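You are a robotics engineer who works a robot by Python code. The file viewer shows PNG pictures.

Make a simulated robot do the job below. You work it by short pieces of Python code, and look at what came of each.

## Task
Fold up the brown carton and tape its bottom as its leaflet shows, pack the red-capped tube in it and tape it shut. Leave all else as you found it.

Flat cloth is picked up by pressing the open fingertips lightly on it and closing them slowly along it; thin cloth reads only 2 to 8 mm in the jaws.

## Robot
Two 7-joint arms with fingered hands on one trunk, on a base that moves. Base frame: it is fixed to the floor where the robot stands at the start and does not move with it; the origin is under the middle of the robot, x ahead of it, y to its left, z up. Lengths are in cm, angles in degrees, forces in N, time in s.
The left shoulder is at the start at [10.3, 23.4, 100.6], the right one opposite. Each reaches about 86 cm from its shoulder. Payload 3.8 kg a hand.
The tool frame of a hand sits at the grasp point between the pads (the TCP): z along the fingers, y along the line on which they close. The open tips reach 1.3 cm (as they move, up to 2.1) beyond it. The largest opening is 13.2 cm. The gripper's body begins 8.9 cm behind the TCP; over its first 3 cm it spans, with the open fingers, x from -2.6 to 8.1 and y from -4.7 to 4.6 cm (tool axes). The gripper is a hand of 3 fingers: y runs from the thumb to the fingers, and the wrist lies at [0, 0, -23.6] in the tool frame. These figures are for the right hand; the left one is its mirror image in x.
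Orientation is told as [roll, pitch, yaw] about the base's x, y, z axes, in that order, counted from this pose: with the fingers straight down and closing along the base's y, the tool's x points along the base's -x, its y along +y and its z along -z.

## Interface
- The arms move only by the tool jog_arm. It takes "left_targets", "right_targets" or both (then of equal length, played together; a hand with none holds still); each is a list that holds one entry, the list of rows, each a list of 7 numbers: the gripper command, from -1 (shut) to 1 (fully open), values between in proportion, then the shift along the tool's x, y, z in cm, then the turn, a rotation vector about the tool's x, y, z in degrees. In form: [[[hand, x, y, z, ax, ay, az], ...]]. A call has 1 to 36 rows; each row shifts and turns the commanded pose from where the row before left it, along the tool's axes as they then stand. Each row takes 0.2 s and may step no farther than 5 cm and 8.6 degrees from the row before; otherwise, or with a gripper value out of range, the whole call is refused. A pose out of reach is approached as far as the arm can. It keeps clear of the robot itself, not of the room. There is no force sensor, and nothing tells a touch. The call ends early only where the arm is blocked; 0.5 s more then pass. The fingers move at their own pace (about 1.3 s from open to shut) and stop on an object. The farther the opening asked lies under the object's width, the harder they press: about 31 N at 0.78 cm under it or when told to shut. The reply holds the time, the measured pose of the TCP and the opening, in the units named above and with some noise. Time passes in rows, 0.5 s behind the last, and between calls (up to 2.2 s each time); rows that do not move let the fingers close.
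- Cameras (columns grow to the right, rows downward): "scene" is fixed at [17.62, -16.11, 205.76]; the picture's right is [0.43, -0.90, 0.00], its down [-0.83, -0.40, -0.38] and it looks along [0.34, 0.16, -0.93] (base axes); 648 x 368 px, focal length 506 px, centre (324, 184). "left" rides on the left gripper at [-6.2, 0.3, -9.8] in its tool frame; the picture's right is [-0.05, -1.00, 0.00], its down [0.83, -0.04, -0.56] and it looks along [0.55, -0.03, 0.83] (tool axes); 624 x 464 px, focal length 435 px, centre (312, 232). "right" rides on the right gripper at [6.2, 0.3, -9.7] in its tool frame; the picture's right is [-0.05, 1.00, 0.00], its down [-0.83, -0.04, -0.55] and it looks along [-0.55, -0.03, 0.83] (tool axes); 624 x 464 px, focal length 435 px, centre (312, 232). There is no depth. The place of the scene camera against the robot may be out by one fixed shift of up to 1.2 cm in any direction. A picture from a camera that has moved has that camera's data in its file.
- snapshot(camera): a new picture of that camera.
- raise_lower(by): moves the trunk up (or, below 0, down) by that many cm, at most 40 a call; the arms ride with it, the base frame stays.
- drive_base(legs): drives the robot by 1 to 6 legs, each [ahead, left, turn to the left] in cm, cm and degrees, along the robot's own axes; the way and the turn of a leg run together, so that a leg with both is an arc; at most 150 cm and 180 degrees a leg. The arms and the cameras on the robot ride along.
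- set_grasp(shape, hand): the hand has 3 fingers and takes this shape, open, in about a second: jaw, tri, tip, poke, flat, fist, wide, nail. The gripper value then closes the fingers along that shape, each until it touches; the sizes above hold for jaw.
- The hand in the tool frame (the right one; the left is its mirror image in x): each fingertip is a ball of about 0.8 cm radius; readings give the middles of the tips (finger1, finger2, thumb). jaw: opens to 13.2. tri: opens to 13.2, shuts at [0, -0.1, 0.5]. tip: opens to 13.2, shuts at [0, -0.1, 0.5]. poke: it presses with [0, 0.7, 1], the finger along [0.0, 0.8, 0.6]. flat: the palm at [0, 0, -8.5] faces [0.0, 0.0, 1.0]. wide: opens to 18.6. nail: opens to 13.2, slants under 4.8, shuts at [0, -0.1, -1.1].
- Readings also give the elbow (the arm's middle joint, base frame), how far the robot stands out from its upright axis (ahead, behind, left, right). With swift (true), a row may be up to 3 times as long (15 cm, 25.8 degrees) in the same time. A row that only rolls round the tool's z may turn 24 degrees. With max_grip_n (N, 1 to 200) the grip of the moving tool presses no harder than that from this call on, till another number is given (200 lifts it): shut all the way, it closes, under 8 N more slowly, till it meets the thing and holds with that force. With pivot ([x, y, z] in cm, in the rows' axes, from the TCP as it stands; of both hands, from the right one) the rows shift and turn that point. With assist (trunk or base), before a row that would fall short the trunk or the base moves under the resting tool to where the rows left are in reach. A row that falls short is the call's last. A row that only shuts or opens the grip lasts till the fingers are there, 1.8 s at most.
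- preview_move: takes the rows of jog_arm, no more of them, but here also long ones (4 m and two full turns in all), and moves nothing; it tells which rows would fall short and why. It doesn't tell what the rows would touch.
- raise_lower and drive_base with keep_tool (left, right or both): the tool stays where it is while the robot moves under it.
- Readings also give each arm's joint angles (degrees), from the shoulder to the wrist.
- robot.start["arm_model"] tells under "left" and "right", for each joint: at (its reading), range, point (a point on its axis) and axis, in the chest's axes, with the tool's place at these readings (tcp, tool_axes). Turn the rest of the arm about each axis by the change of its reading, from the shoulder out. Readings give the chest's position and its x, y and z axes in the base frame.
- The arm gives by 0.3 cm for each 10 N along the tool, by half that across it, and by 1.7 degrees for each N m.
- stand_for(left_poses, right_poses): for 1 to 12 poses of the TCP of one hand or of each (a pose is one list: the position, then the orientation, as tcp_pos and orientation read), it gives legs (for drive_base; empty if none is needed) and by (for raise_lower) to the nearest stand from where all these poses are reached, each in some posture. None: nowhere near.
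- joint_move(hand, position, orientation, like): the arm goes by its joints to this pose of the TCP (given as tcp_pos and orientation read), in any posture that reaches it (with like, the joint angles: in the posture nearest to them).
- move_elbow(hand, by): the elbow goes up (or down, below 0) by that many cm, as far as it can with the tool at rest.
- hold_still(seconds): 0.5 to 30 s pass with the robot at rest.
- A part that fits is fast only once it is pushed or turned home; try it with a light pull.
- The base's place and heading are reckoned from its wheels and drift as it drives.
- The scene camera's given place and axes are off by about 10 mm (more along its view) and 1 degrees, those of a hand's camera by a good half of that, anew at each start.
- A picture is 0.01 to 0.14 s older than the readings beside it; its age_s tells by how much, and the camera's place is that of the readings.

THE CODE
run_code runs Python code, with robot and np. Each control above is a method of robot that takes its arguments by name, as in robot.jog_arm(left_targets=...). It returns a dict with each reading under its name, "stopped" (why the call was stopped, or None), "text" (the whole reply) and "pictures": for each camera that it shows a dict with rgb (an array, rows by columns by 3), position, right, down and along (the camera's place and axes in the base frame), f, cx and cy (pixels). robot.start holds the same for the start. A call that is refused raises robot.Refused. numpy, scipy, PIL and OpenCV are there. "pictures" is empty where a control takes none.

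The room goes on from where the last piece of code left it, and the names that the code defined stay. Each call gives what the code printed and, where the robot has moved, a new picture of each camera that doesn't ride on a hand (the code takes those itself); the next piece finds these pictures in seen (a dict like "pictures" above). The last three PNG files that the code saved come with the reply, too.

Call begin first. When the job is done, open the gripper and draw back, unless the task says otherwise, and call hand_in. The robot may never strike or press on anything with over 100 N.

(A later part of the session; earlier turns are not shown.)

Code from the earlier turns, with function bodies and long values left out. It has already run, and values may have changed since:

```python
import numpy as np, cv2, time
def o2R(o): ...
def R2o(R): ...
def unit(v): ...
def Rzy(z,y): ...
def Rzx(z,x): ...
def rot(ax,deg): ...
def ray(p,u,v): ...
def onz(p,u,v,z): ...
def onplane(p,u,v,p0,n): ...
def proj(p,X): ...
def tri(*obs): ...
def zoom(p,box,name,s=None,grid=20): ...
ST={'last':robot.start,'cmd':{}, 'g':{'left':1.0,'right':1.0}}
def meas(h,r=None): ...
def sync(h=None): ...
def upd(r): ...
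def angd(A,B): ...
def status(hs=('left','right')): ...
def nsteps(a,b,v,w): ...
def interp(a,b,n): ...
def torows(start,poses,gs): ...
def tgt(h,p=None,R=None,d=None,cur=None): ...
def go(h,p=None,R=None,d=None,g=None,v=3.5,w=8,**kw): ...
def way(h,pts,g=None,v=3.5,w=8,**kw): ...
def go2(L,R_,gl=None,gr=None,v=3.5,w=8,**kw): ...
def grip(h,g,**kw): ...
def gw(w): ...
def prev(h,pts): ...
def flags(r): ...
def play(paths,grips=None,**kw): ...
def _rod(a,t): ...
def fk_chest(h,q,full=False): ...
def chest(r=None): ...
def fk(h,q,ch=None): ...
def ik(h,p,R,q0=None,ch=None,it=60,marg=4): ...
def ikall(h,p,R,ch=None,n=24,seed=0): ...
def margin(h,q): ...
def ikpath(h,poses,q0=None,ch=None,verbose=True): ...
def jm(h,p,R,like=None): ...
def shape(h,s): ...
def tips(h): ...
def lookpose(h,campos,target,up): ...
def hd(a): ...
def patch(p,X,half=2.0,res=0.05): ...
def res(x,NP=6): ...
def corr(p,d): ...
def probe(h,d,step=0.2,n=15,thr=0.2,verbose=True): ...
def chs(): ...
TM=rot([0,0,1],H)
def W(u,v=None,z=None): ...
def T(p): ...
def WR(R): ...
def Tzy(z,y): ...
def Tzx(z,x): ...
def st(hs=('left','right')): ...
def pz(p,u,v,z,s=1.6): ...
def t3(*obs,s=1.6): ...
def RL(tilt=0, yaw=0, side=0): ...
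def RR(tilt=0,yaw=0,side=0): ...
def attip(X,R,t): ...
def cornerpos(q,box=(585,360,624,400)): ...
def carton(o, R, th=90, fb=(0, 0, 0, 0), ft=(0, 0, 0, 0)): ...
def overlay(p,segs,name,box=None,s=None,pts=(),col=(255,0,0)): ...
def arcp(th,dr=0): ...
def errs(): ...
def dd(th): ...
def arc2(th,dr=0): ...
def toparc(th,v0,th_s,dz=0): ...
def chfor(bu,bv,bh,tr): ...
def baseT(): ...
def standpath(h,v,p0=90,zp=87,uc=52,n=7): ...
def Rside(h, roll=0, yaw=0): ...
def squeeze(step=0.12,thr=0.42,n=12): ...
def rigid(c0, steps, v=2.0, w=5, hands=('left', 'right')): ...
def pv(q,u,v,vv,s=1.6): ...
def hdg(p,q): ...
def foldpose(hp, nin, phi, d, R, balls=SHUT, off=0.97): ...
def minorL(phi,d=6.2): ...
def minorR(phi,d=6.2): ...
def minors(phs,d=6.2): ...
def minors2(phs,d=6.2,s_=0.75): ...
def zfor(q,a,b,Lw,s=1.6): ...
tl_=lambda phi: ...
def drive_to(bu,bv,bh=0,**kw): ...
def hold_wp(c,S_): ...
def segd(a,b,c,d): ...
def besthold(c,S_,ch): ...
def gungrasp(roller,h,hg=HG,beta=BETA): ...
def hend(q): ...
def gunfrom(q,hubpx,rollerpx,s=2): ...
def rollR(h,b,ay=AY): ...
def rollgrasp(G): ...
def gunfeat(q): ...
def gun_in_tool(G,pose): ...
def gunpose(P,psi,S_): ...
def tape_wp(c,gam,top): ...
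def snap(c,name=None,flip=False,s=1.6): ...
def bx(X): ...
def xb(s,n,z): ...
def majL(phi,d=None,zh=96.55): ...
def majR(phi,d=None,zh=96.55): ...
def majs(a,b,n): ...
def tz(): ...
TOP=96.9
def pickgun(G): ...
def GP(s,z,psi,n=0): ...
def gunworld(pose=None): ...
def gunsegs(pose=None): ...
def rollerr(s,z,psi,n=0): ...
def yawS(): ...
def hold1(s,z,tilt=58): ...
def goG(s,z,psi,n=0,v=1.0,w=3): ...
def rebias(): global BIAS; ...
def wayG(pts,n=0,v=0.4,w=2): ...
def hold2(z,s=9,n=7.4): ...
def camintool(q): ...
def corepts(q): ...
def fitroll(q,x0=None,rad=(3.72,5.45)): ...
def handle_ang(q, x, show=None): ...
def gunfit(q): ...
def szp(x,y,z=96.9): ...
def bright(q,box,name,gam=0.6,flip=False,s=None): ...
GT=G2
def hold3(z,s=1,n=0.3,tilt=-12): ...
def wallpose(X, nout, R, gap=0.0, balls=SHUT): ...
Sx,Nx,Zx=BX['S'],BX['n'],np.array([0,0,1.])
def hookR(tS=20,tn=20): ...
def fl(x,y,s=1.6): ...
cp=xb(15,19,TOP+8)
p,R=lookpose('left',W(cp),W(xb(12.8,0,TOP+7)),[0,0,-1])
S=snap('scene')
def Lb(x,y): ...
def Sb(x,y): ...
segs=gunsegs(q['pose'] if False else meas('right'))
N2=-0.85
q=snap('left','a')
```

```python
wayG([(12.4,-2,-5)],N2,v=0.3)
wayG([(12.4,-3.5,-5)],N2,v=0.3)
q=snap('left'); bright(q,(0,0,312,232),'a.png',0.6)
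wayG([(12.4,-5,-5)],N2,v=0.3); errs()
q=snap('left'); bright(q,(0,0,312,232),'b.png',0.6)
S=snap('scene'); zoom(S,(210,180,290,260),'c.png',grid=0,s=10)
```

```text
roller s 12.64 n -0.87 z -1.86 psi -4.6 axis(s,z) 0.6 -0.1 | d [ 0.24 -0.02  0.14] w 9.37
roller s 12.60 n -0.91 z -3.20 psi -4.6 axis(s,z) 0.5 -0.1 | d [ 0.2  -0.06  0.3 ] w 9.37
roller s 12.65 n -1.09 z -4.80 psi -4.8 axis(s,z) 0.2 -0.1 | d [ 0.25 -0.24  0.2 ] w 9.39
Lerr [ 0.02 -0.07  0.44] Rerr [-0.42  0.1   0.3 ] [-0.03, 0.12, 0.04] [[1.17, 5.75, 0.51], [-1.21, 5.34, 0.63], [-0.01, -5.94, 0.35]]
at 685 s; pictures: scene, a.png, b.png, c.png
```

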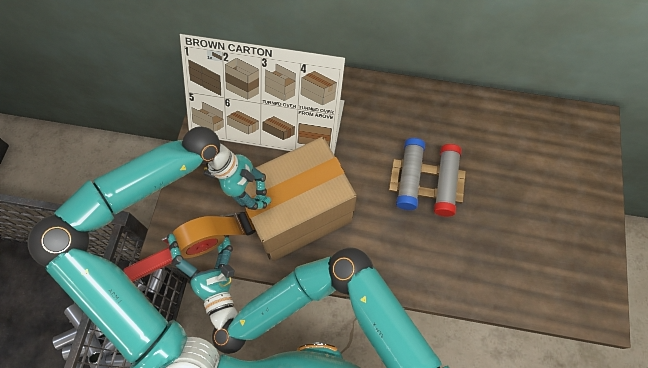

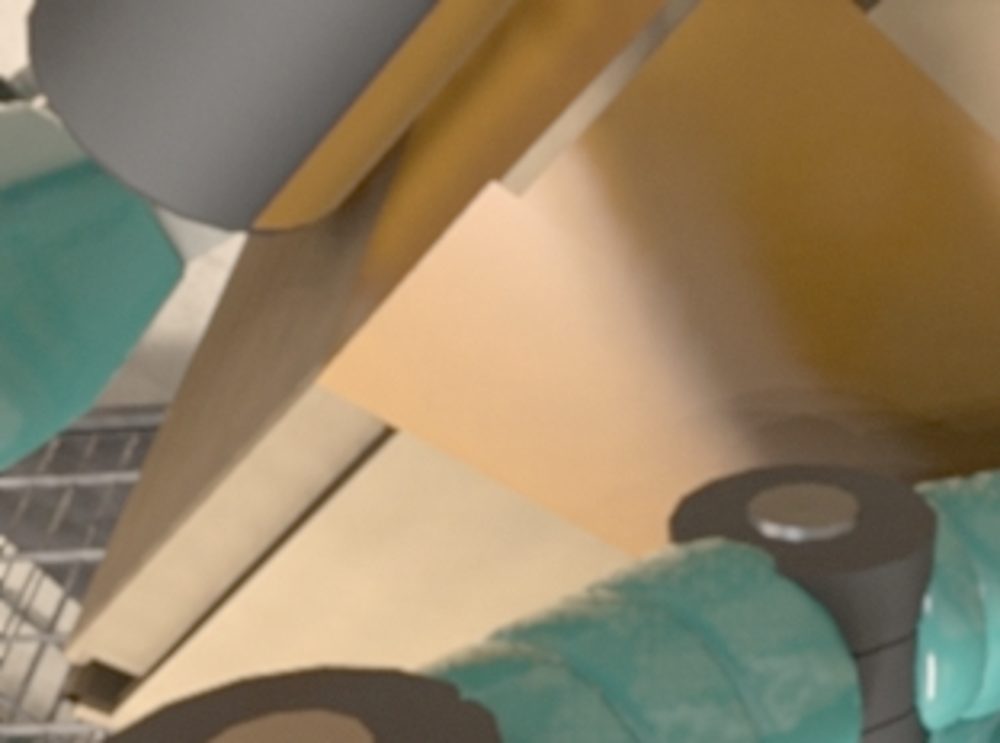

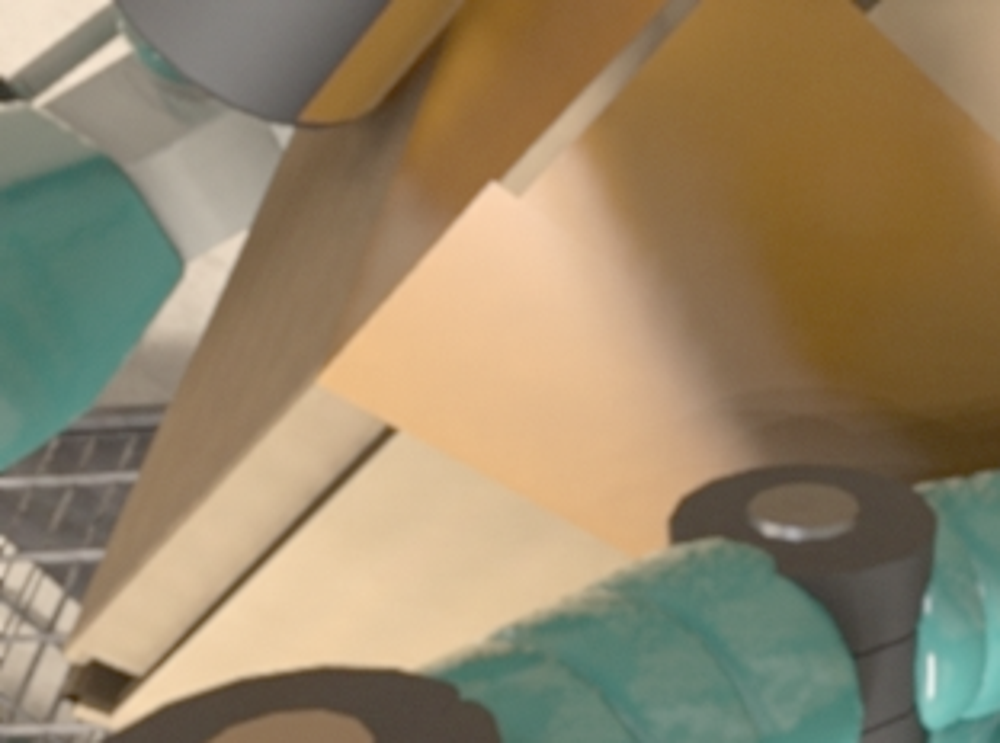

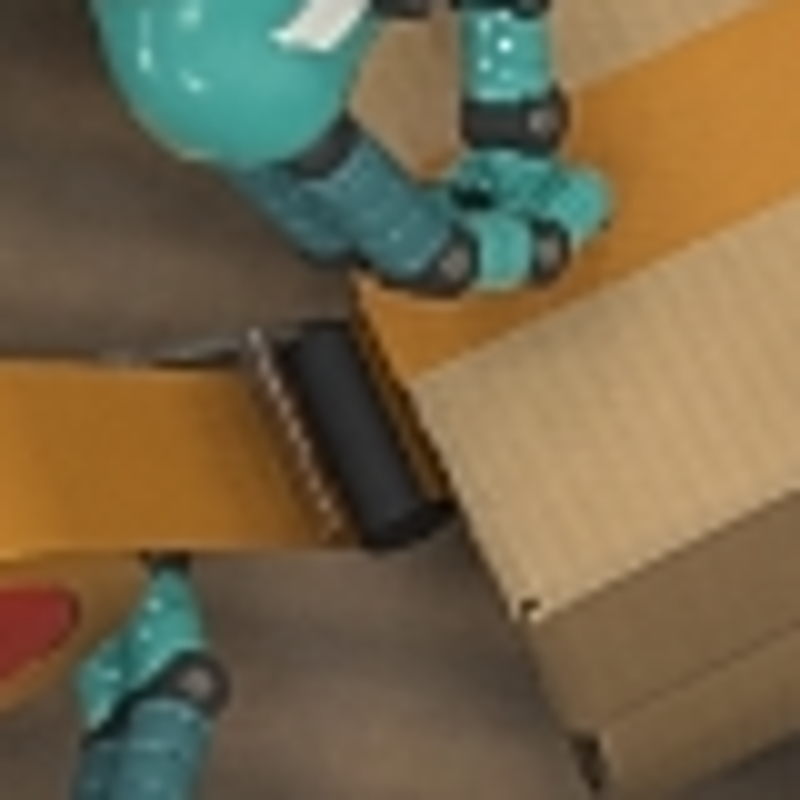

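```python
wayG([(12.35,-6.7,-5)],N2,v=0.3)
q=snap('left'); bright(q,(0,0,312,232),'a.png',0.6)
wayG([(13.0,-6.9,-5),(13.7,-7.3,-5)],N2,v=0.2)
q=snap('left'); bright(q,(0,0,312,232),'b.png',0.6)
S=snap('scene'); zoom(S,(210,180,290,260),'c.png',grid=0,s=10)
```

```text
roller s 12.59 n -0.98 z -6.47 psi -4.8 axis(s,z) 0.2 -0.1 | d [ 0.24 -0.13  0.23] w 9.39
roller s 13.74 n -0.83 z -7.29 psi -5.0 axis(s,z) 0.4 0.0 | d [0.04 0.02 0.01] w 9.4
at 693 s; pictures: scene, a.png, b.png, c.png
```

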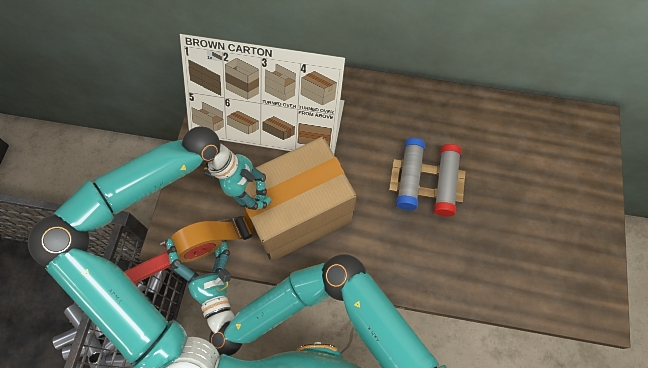

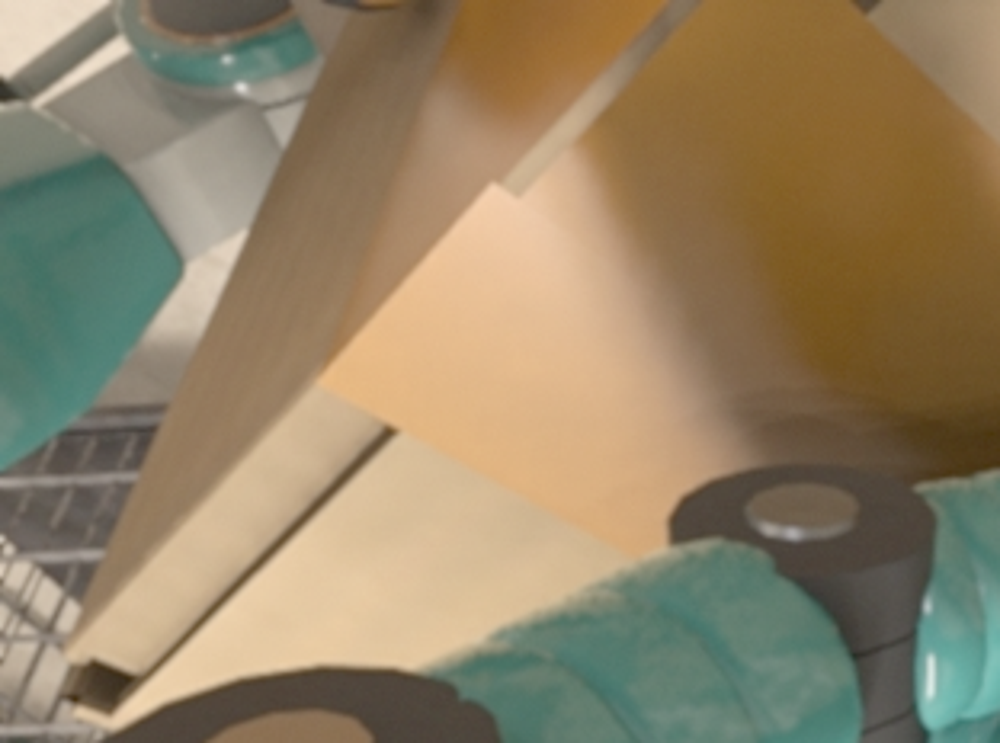

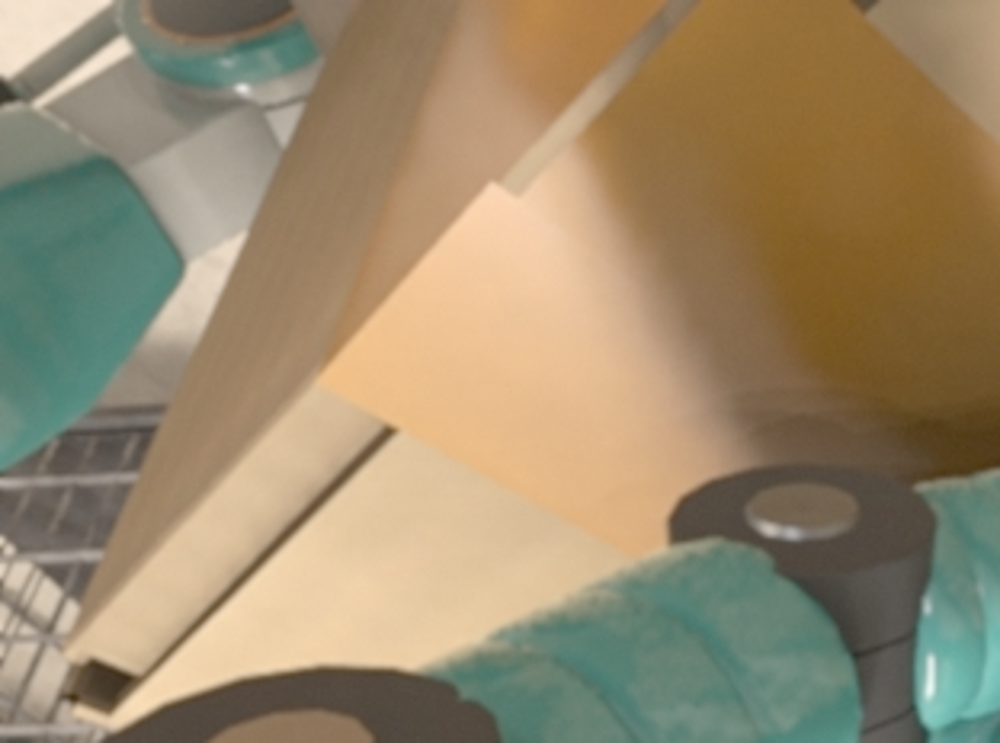

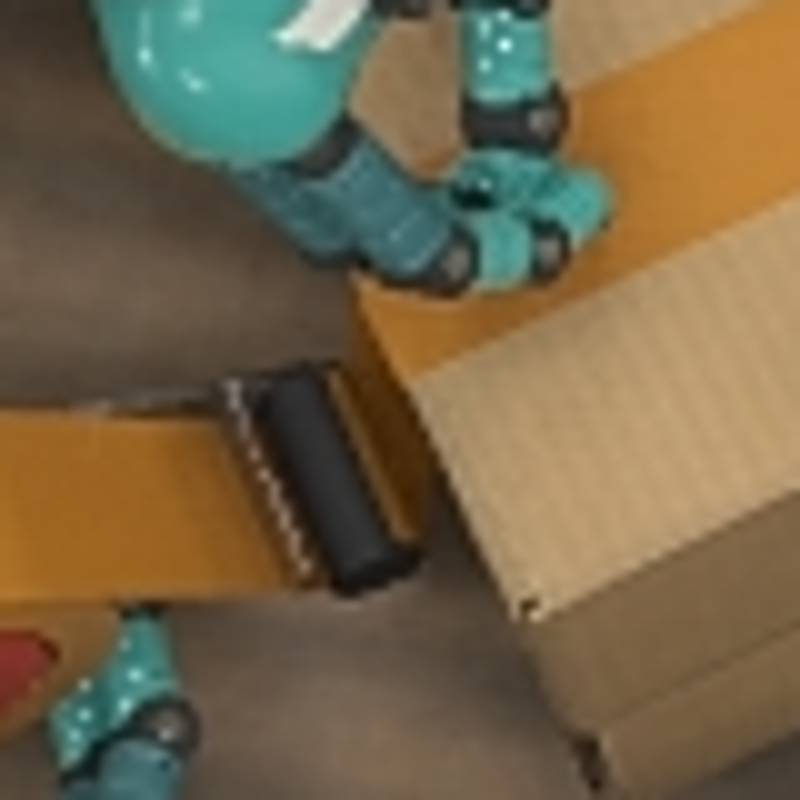

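```python
way('left',[hold2(3,7.5,1.2),hold2(4,9,9)],v=1.5,w=5)
cp=xb(15.3,18.5,TOP+3.5); pV,RV=lookpose('left',W(cp),W(xb(12.2,0,TOP+0.5)),[0,0,-1]); print(bx(T(pV))-[0,0,TOP],ik('left',pV,RV))
go('left',pV,RV,v=1.5,w=5)
q=snap('left','c',flip=True); bright(q,(200,0,420,200),'b.png',0.6,True); st()
```

```text
[13.49  7.24  1.4 ] (array([ 123.87,   74.31, -107.84,   63.16,  -25.73,  106.5 ,  -33.65]), np.float64(0.002385574910520381), np.float64(0.011734814480049139))
L T [52.66 13.69 98.35] z [-0.5  -0.54 -0.68] y [-0.71  0.71 -0.04] w 0.0 | err [-0.01  0.15  0.05] 0.3 | q [ 126   74 -111   63  -24  106  -35] elb [ 35.  28. 118.]
R T [39.55 18.33 93.95] z [0.83 0.55 0.02] y [ 0.44 -0.65 -0.61] w 9.4 | err [-0.14  0.14  0.11] 0.4 | q [ 120  -14  -97   90   -4  -97 -120] elb [ 36. -17. 105.]
at 701 s; pictures: scene, c.png, b.png
```

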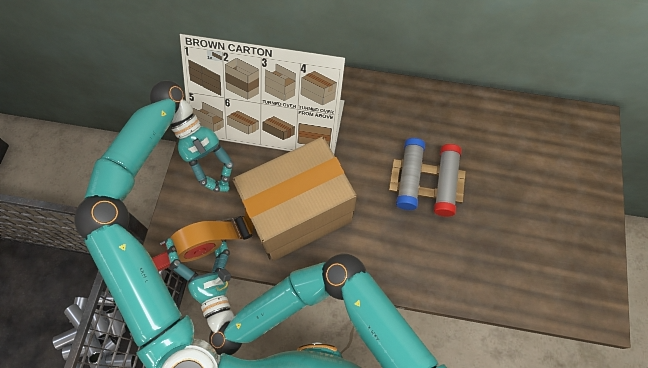

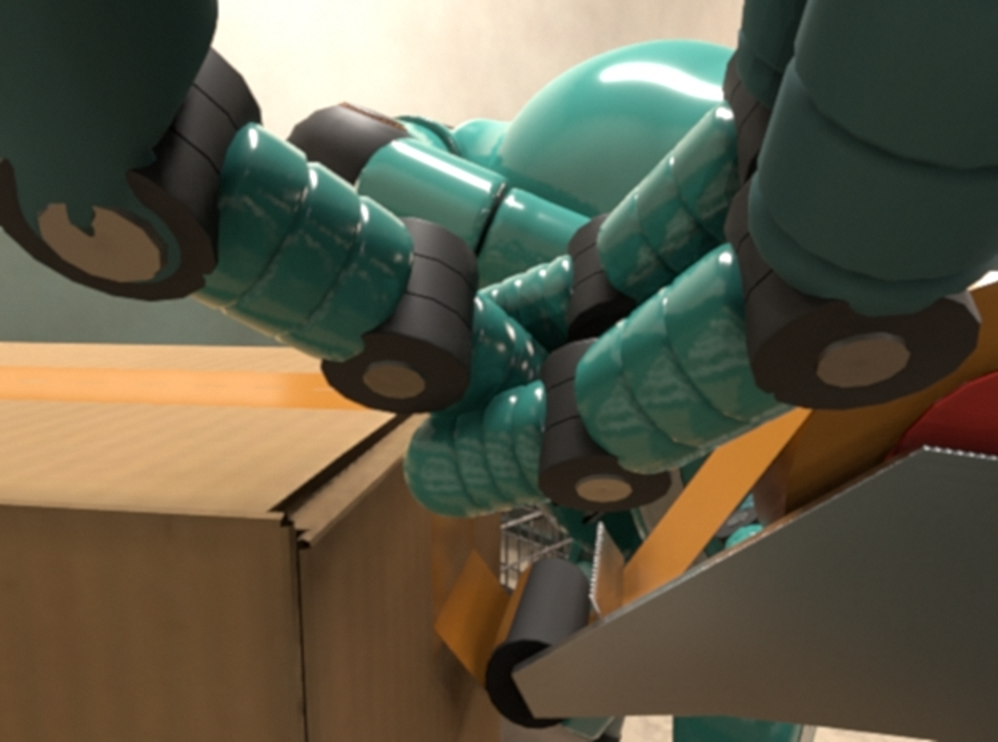

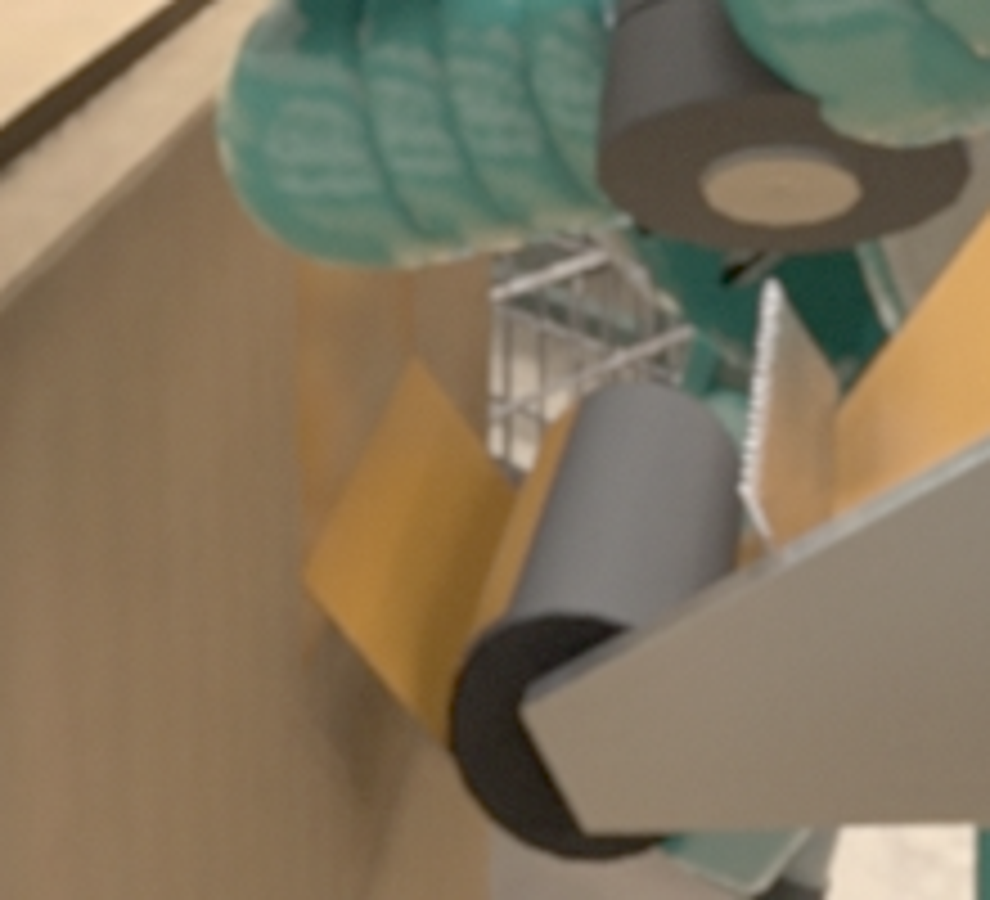

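```python
def wallpx(q,px,s): return bx(T(onplane(q,*px,W(xb(s,0,0)),TM@Sx)))-[0,0,TOP]
S=snap('scene'); zoom(S,(210,180,290,260),'a.png',grid=0,s=10)
for px in [(305,577),(417,358),(305,662)]: print(wallpx(q,Lb(*px),11.4))
print(bx(T(onz(q,*fl(310,545),TOP-0.55))),bx(T(onz(q,*fl(285,513),TOP))))
def clear(s,z,psi,edge=(11.4,-0.4)):
    t=np.radians(psi+29.1); c=np.array([s+12.2*np.cos(t),z+12.2*np.sin(t)]); t2=np.radians(psi+66.6)
    return 'roll gap %.2f blade s %.2f z %.2f'%((np.linalg.norm(c-edge) if c[0]>edge[0] else c[1])-5.45,s+2.876*np.cos(t2),z+2.876*np.sin(t2))
for a in [(12.9,-7,45),(12.9,-7,55),(13.2,-7,60),(13.2,-6.5,65),(13.5,-6.5,70)]: print(a,clear(*a))
ikpath('right',[GP(13.2,-7,p_,N2) for p_ in (15,30,45,60)]);
```

```text
[11.4   2.47 -5.3 ]
[11.4  -2.37 -5.41]
[11.4   2.53 -6.04]
[11.39  8.87 96.35] [11.19  9.14 96.9 ]
(12.9, -7, 45) roll gap 1.61 blade s 11.84 z -4.33
(12.9, -7, 55) roll gap 0.73 blade s 11.39 z -4.55
(13.2, -7, 60) roll gap 0.49 blade s 11.49 z -4.69
(13.2, -6.5, 65) roll gap 0.69 blade s 11.29 z -4.35
(13.5, -6.5, 70) roll gap 0.50 blade s 11.41 z -4.52
[ 116   -7  -89   98   -7  -98 -110] 0.0 0.0 elb [ 42. -10. 105.]
[ 112   -2  -83  104   -8  -97 -103] 0.0 0.0 elb [ 44. -12. 103.]
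[107   3 -78 109 -10 -95 -95] 0.0 0.0 elb [ 46. -15. 102.]
[101   7 -73 113 -11 -91 -87] 0.0 0.0 elb [ 48. -18.  99.]
at 703 s; pictures: a.png
```

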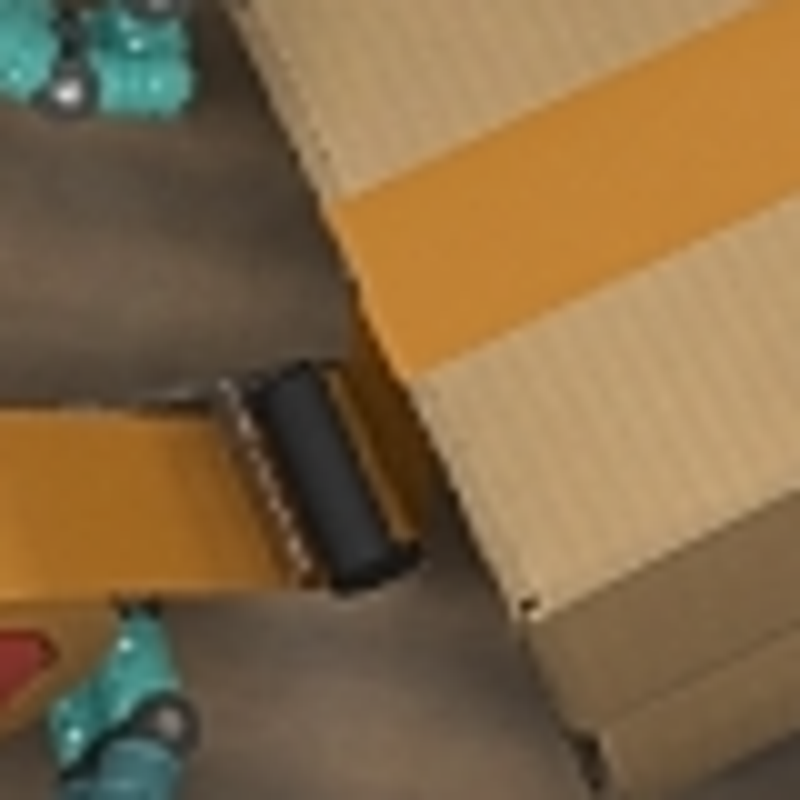

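```python
N2=0.0
wayG([(13.0,-7.4,10),(12.9,-7.4,40)],N2,v=0.6,w=3)
q=snap('left'); bright(q,(200,0,420,200),'a.png',0.6,True)
wayG([(12.9,-7.4,48)],N2,v=0.3,w=1.5)
q=snap('left'); bright(q,(200,0,420,200),'b.png',0.6,True)
wayG([(12.9,-7.4,54)],N2,v=0.3,w=1.5)
q=snap('left'); bright(q,(200,0,420,200),'c.png',0.6,True); st()
```

```text
roller s 13.08 n 0.05 z -7.10 psi 39.8 axis(s,z) 0.1 0.1 | d [0.18 0.05 0.3 ] w 9.4
roller s 12.89 n 0.05 z -7.14 psi 48.1 axis(s,z) 0.2 0.1 | d [-0.01  0.05  0.26] w 9.4
roller s 12.92 n 0.10 z -7.20 psi 54.0 axis(s,z) 0.2 0.1 | d [0.02 0.1  0.2 ] w 9.4
L T [52.65 13.68 98.33] z [-0.5  -0.54 -0.68] y [-0.7   0.71 -0.04] w 0.0 | err [-0.01  0.14  0.03] 0.3 | q [ 126   74 -111   63  -24  106  -35] elb [ 35.  28. 118.]
R T [ 46.45  10.88 101.73] z [ 0.82  0.56 -0.05] y [-0.11  0.06 -0.99] w 9.4 | err [-0.01  0.14  0.25] 0.2 | q [104   6 -75 110 -11 -91 -90] elb [ 41. -28. 100.]
at 713 s; pictures: scene, a.png, b.png, c.png
```

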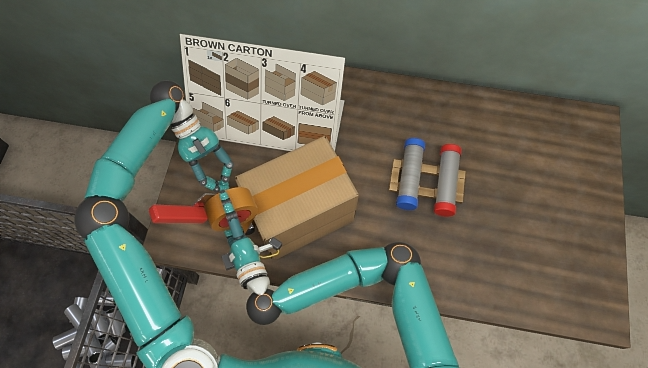

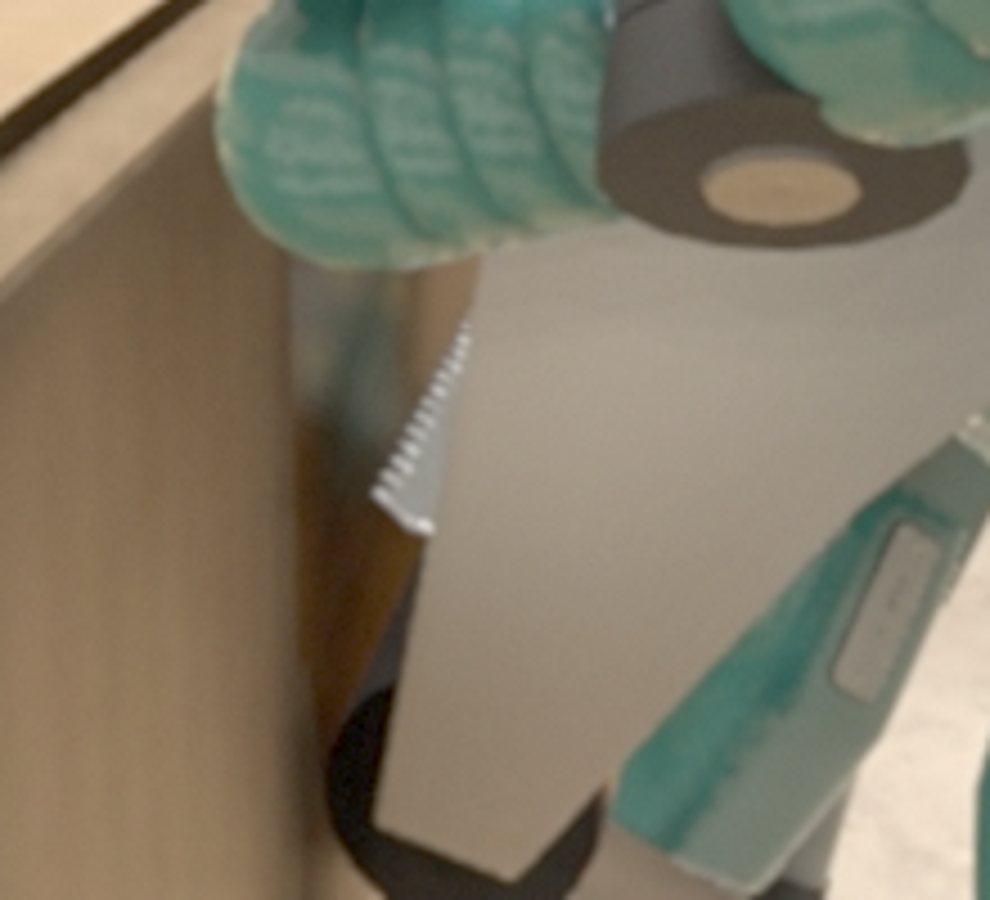

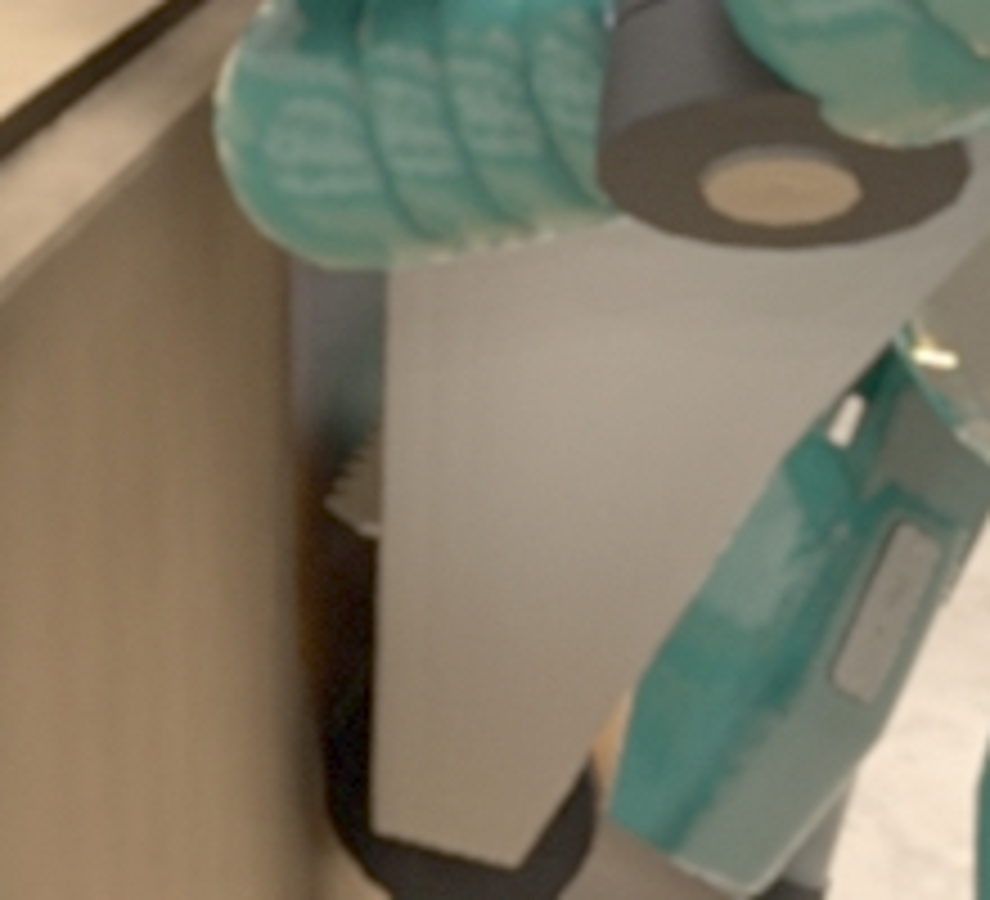

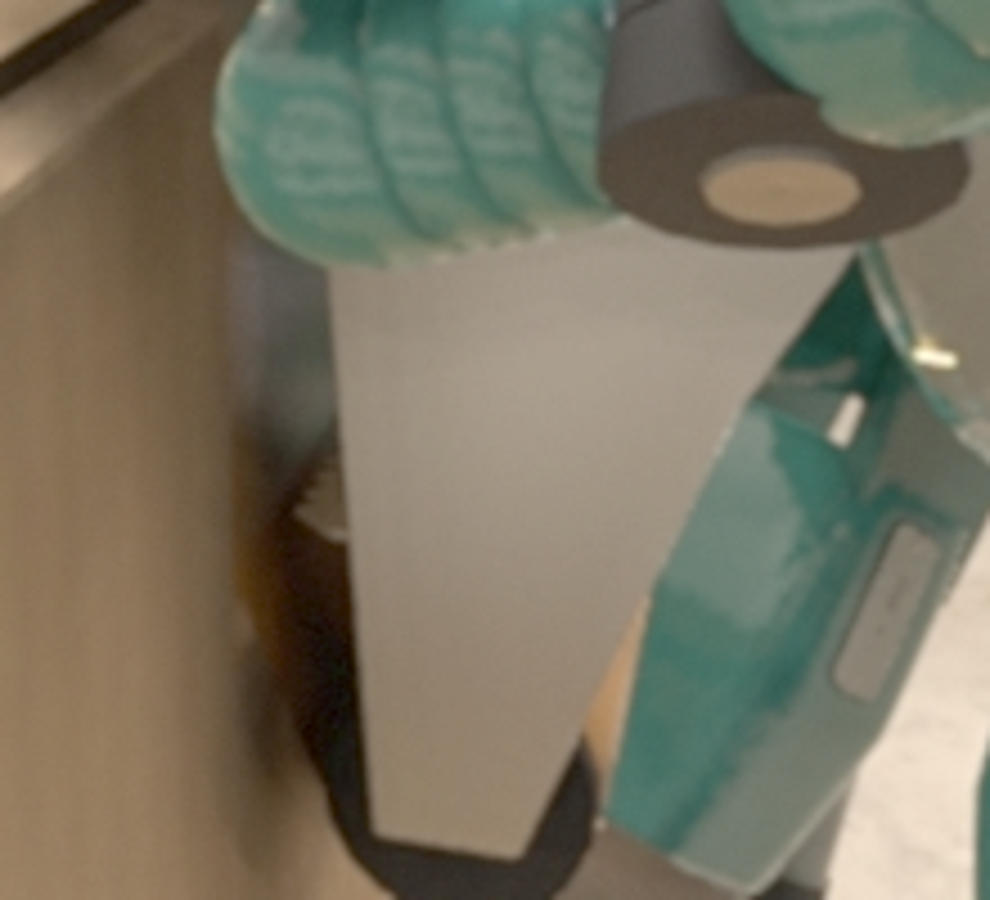

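```python
wayG([(12.9,-7.2,50)],N2,v=0.3,w=1.5)
q=snap('left','a',flip=True); S=snap('scene'); zoom(S,(220,130,370,270),'b.png',grid=10,s=7)
qr=snap('right'); G2=gunfit(qr); print(G2[0],GT[0],angd(G2[1],GT[1]))
overlay(q,gunsegs(qr['pose']),'c.png',(150,0,450,260))
```

```text
roller s 12.93 n 0.06 z -7.00 psi 50.2 axis(s,z) 0.2 0.1 | d [0.03 0.06 0.2 ] w 9.4
roll [ 0.76  0.04 -0.53] tilt [-2.07 -2.18] ang 227.7 q 2.00 res 0.032
[ 3.52 11.92  0.02] [ 3.63 11.7   0.18] 1.5710467502638632
at 718 s; pictures: scene, a.png, b.png, c.png
```

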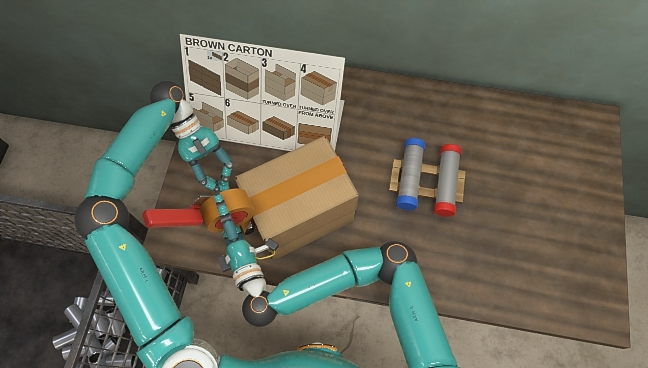

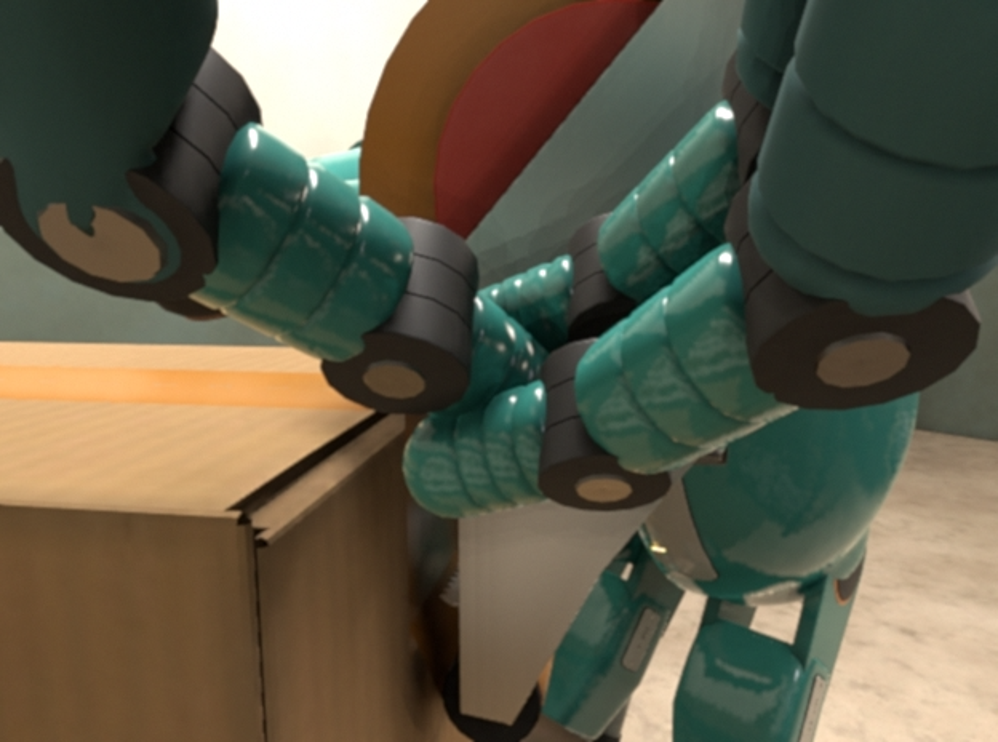

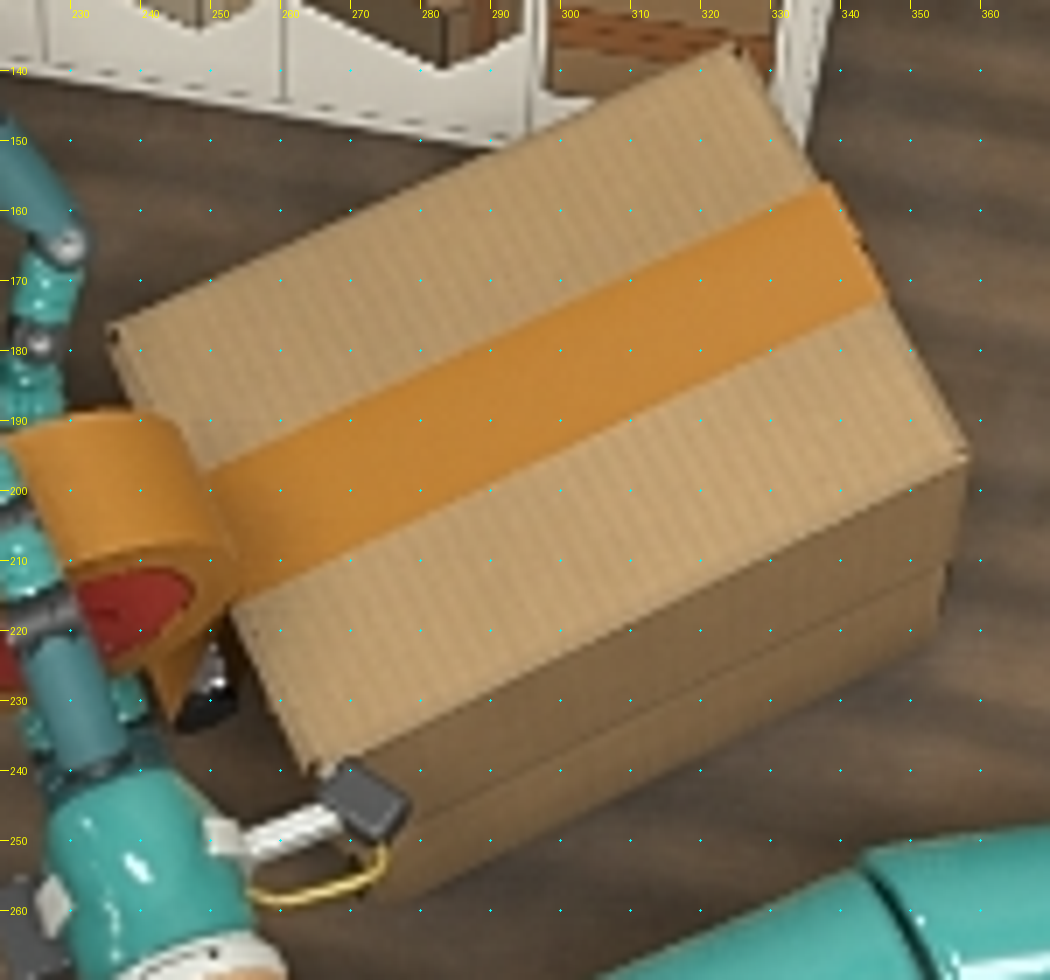

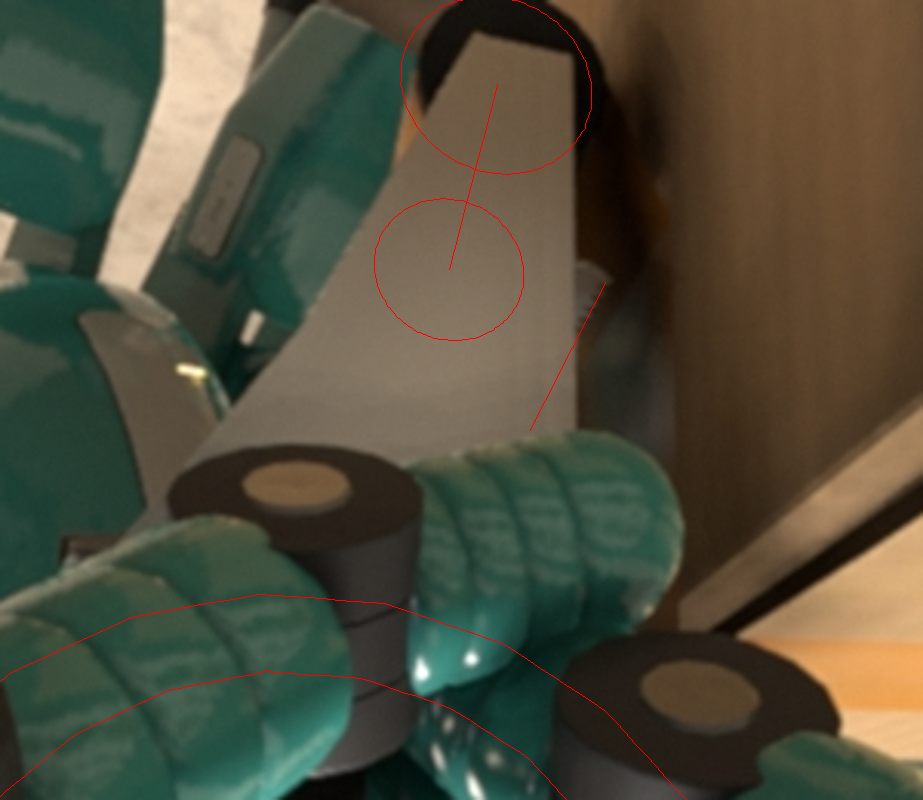

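```python
GT=G2; print(rollerr(12.9,-7.2,50))
for px in [(236.3,178),(325.5,137.3),(357.3,195)]: print(bx(pz(S,*px,TOP-0.3,1)))
wayG([(12.7,-6.7,49)],N2,v=0.2,w=1.5)
wayG([(12.15,-6.7,49)],N2,v=0.2,w=1.5)
q=snap('left'); bright(q,(200,0,420,200),'a.png',0.6,True)
wayG([(11.8,-6.7,49)],N2,v=0.2,w=1.5)
q=snap('left'); bright(q,(200,0,420,200),'b.png',0.6,True)
wayG([(11.8,-6.7,52)],N2,v=0.2,w=1)
q=snap('left'); bright(q,(200,0,420,200),'c.png',0.6,True)
```

```text
roller s 13.06 n -0.10 z -7.20 psi 50.6 axis(s,z) -1.2 -0.5 | d [ 0.16 -0.1  -0.  ]
[10.05  8.82 96.6 ]
[-13.77   8.59  96.6 ]
[-13.38  -8.35  96.6 ]
roller s 12.94 n -0.08 z -6.58 psi 49.4 axis(s,z) -0.0 -0.1 | d [ 0.24 -0.08  0.12] w 9.4
roller s 12.35 n -0.03 z -6.53 psi 49.4 axis(s,z) 0.1 -0.1 | d [ 0.2  -0.03  0.17] w 9.4
roller s 11.86 n -0.05 z -6.45 psi 49.2 axis(s,z) 0.2 0.0 | d [ 0.06 -0.05  0.25] w 9.4
roller s 12.03 n -0.14 z -6.61 psi 52.3 axis(s,z) 0.1 -0.2 | d [ 0.23 -0.14  0.09] w 9.4
at 726 s; pictures: scene, a.png, b.png, c.png
```

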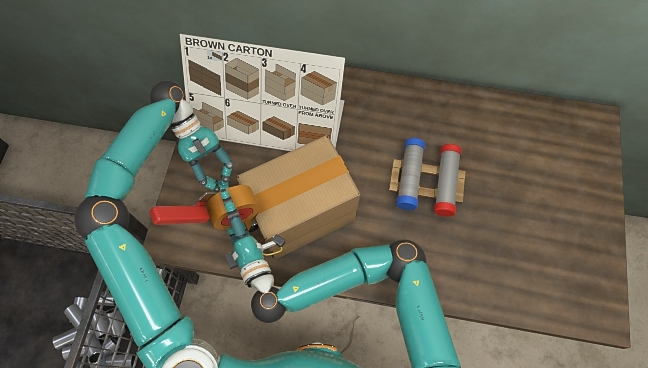

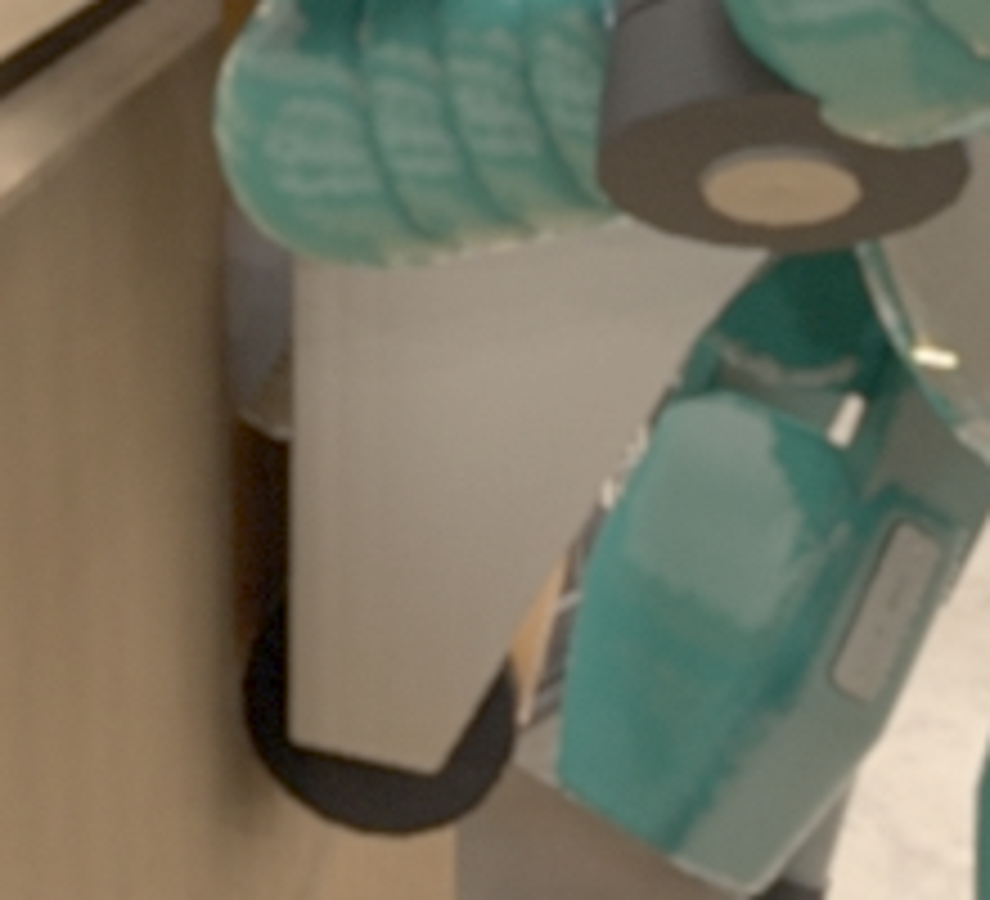

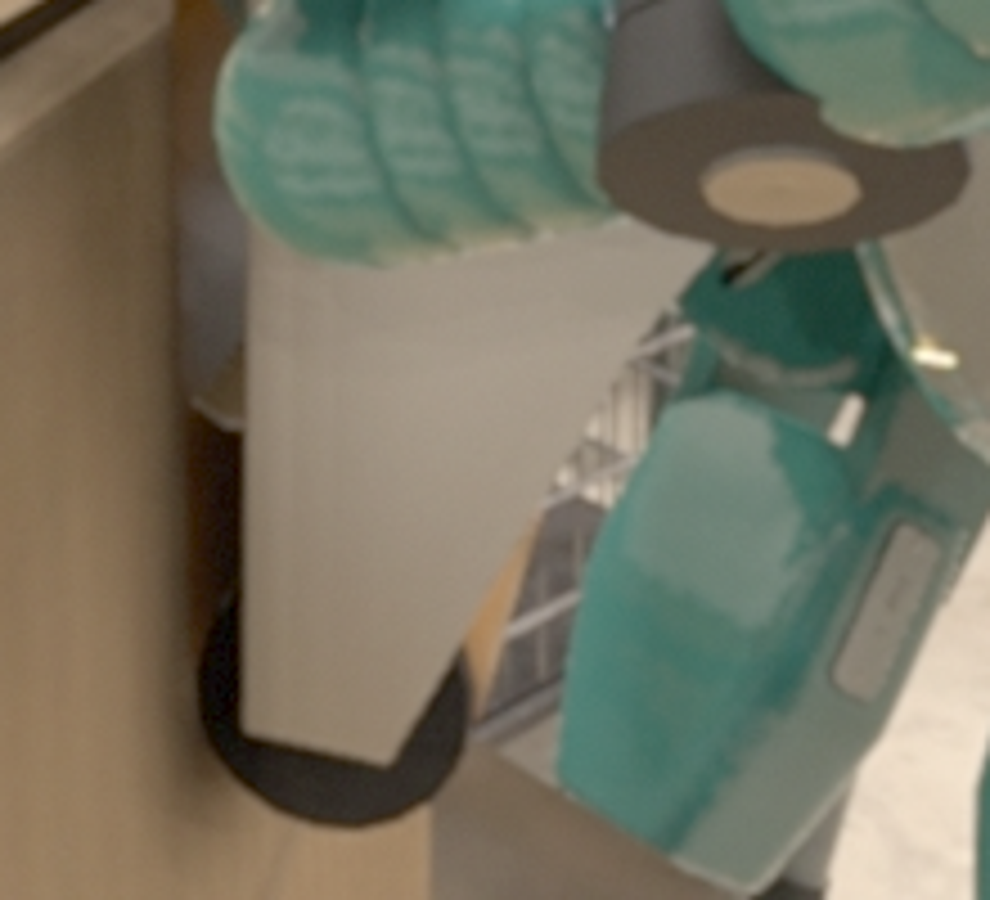

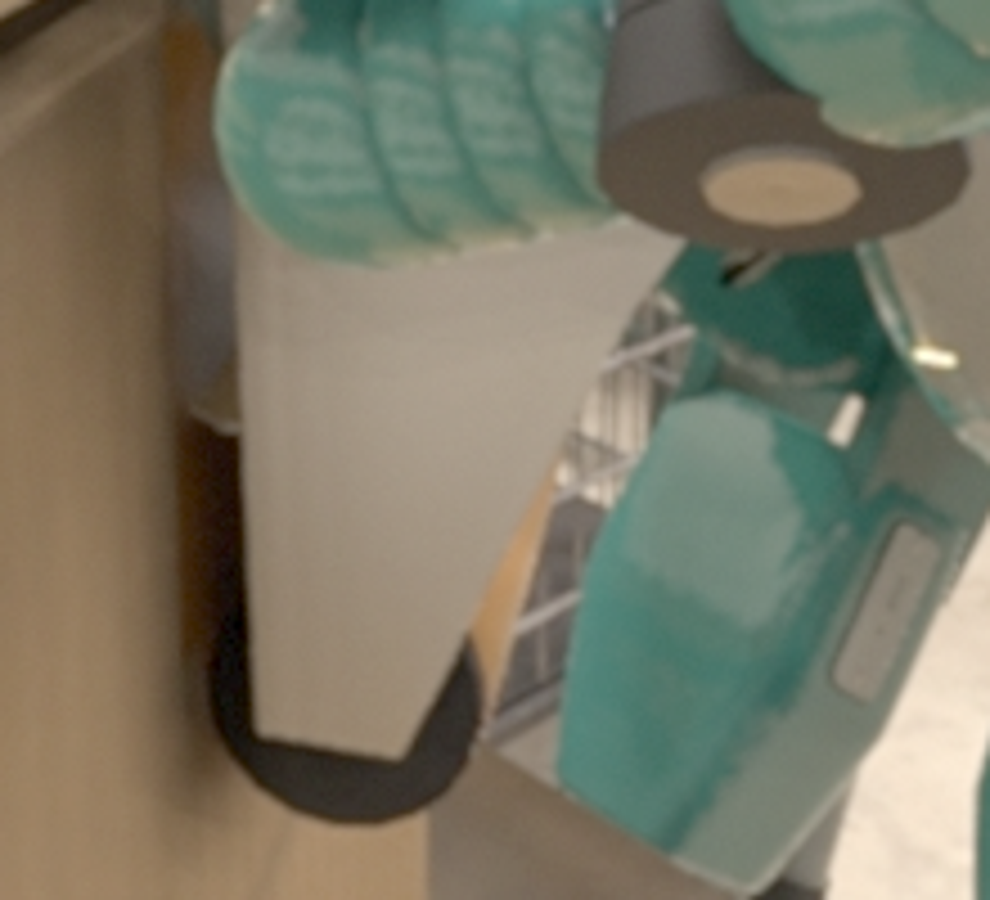

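```python
wayG([(12.8,-6.7,40)],N2,v=0.3,w=2)
q=snap('left'); bright(q,(230,0,450,200),'a.png',0.6,True)
S=snap('scene'); zoom(S,(220,130,370,270),'b.png',grid=10,s=7)
```

```text
roller s 13.06 n 0.05 z -6.52 psi 40.2 axis(s,z) 0.1 0.1 | d [0.26 0.05 0.18] w 9.4
at 732 s; pictures: scene, a.png, b.png
```

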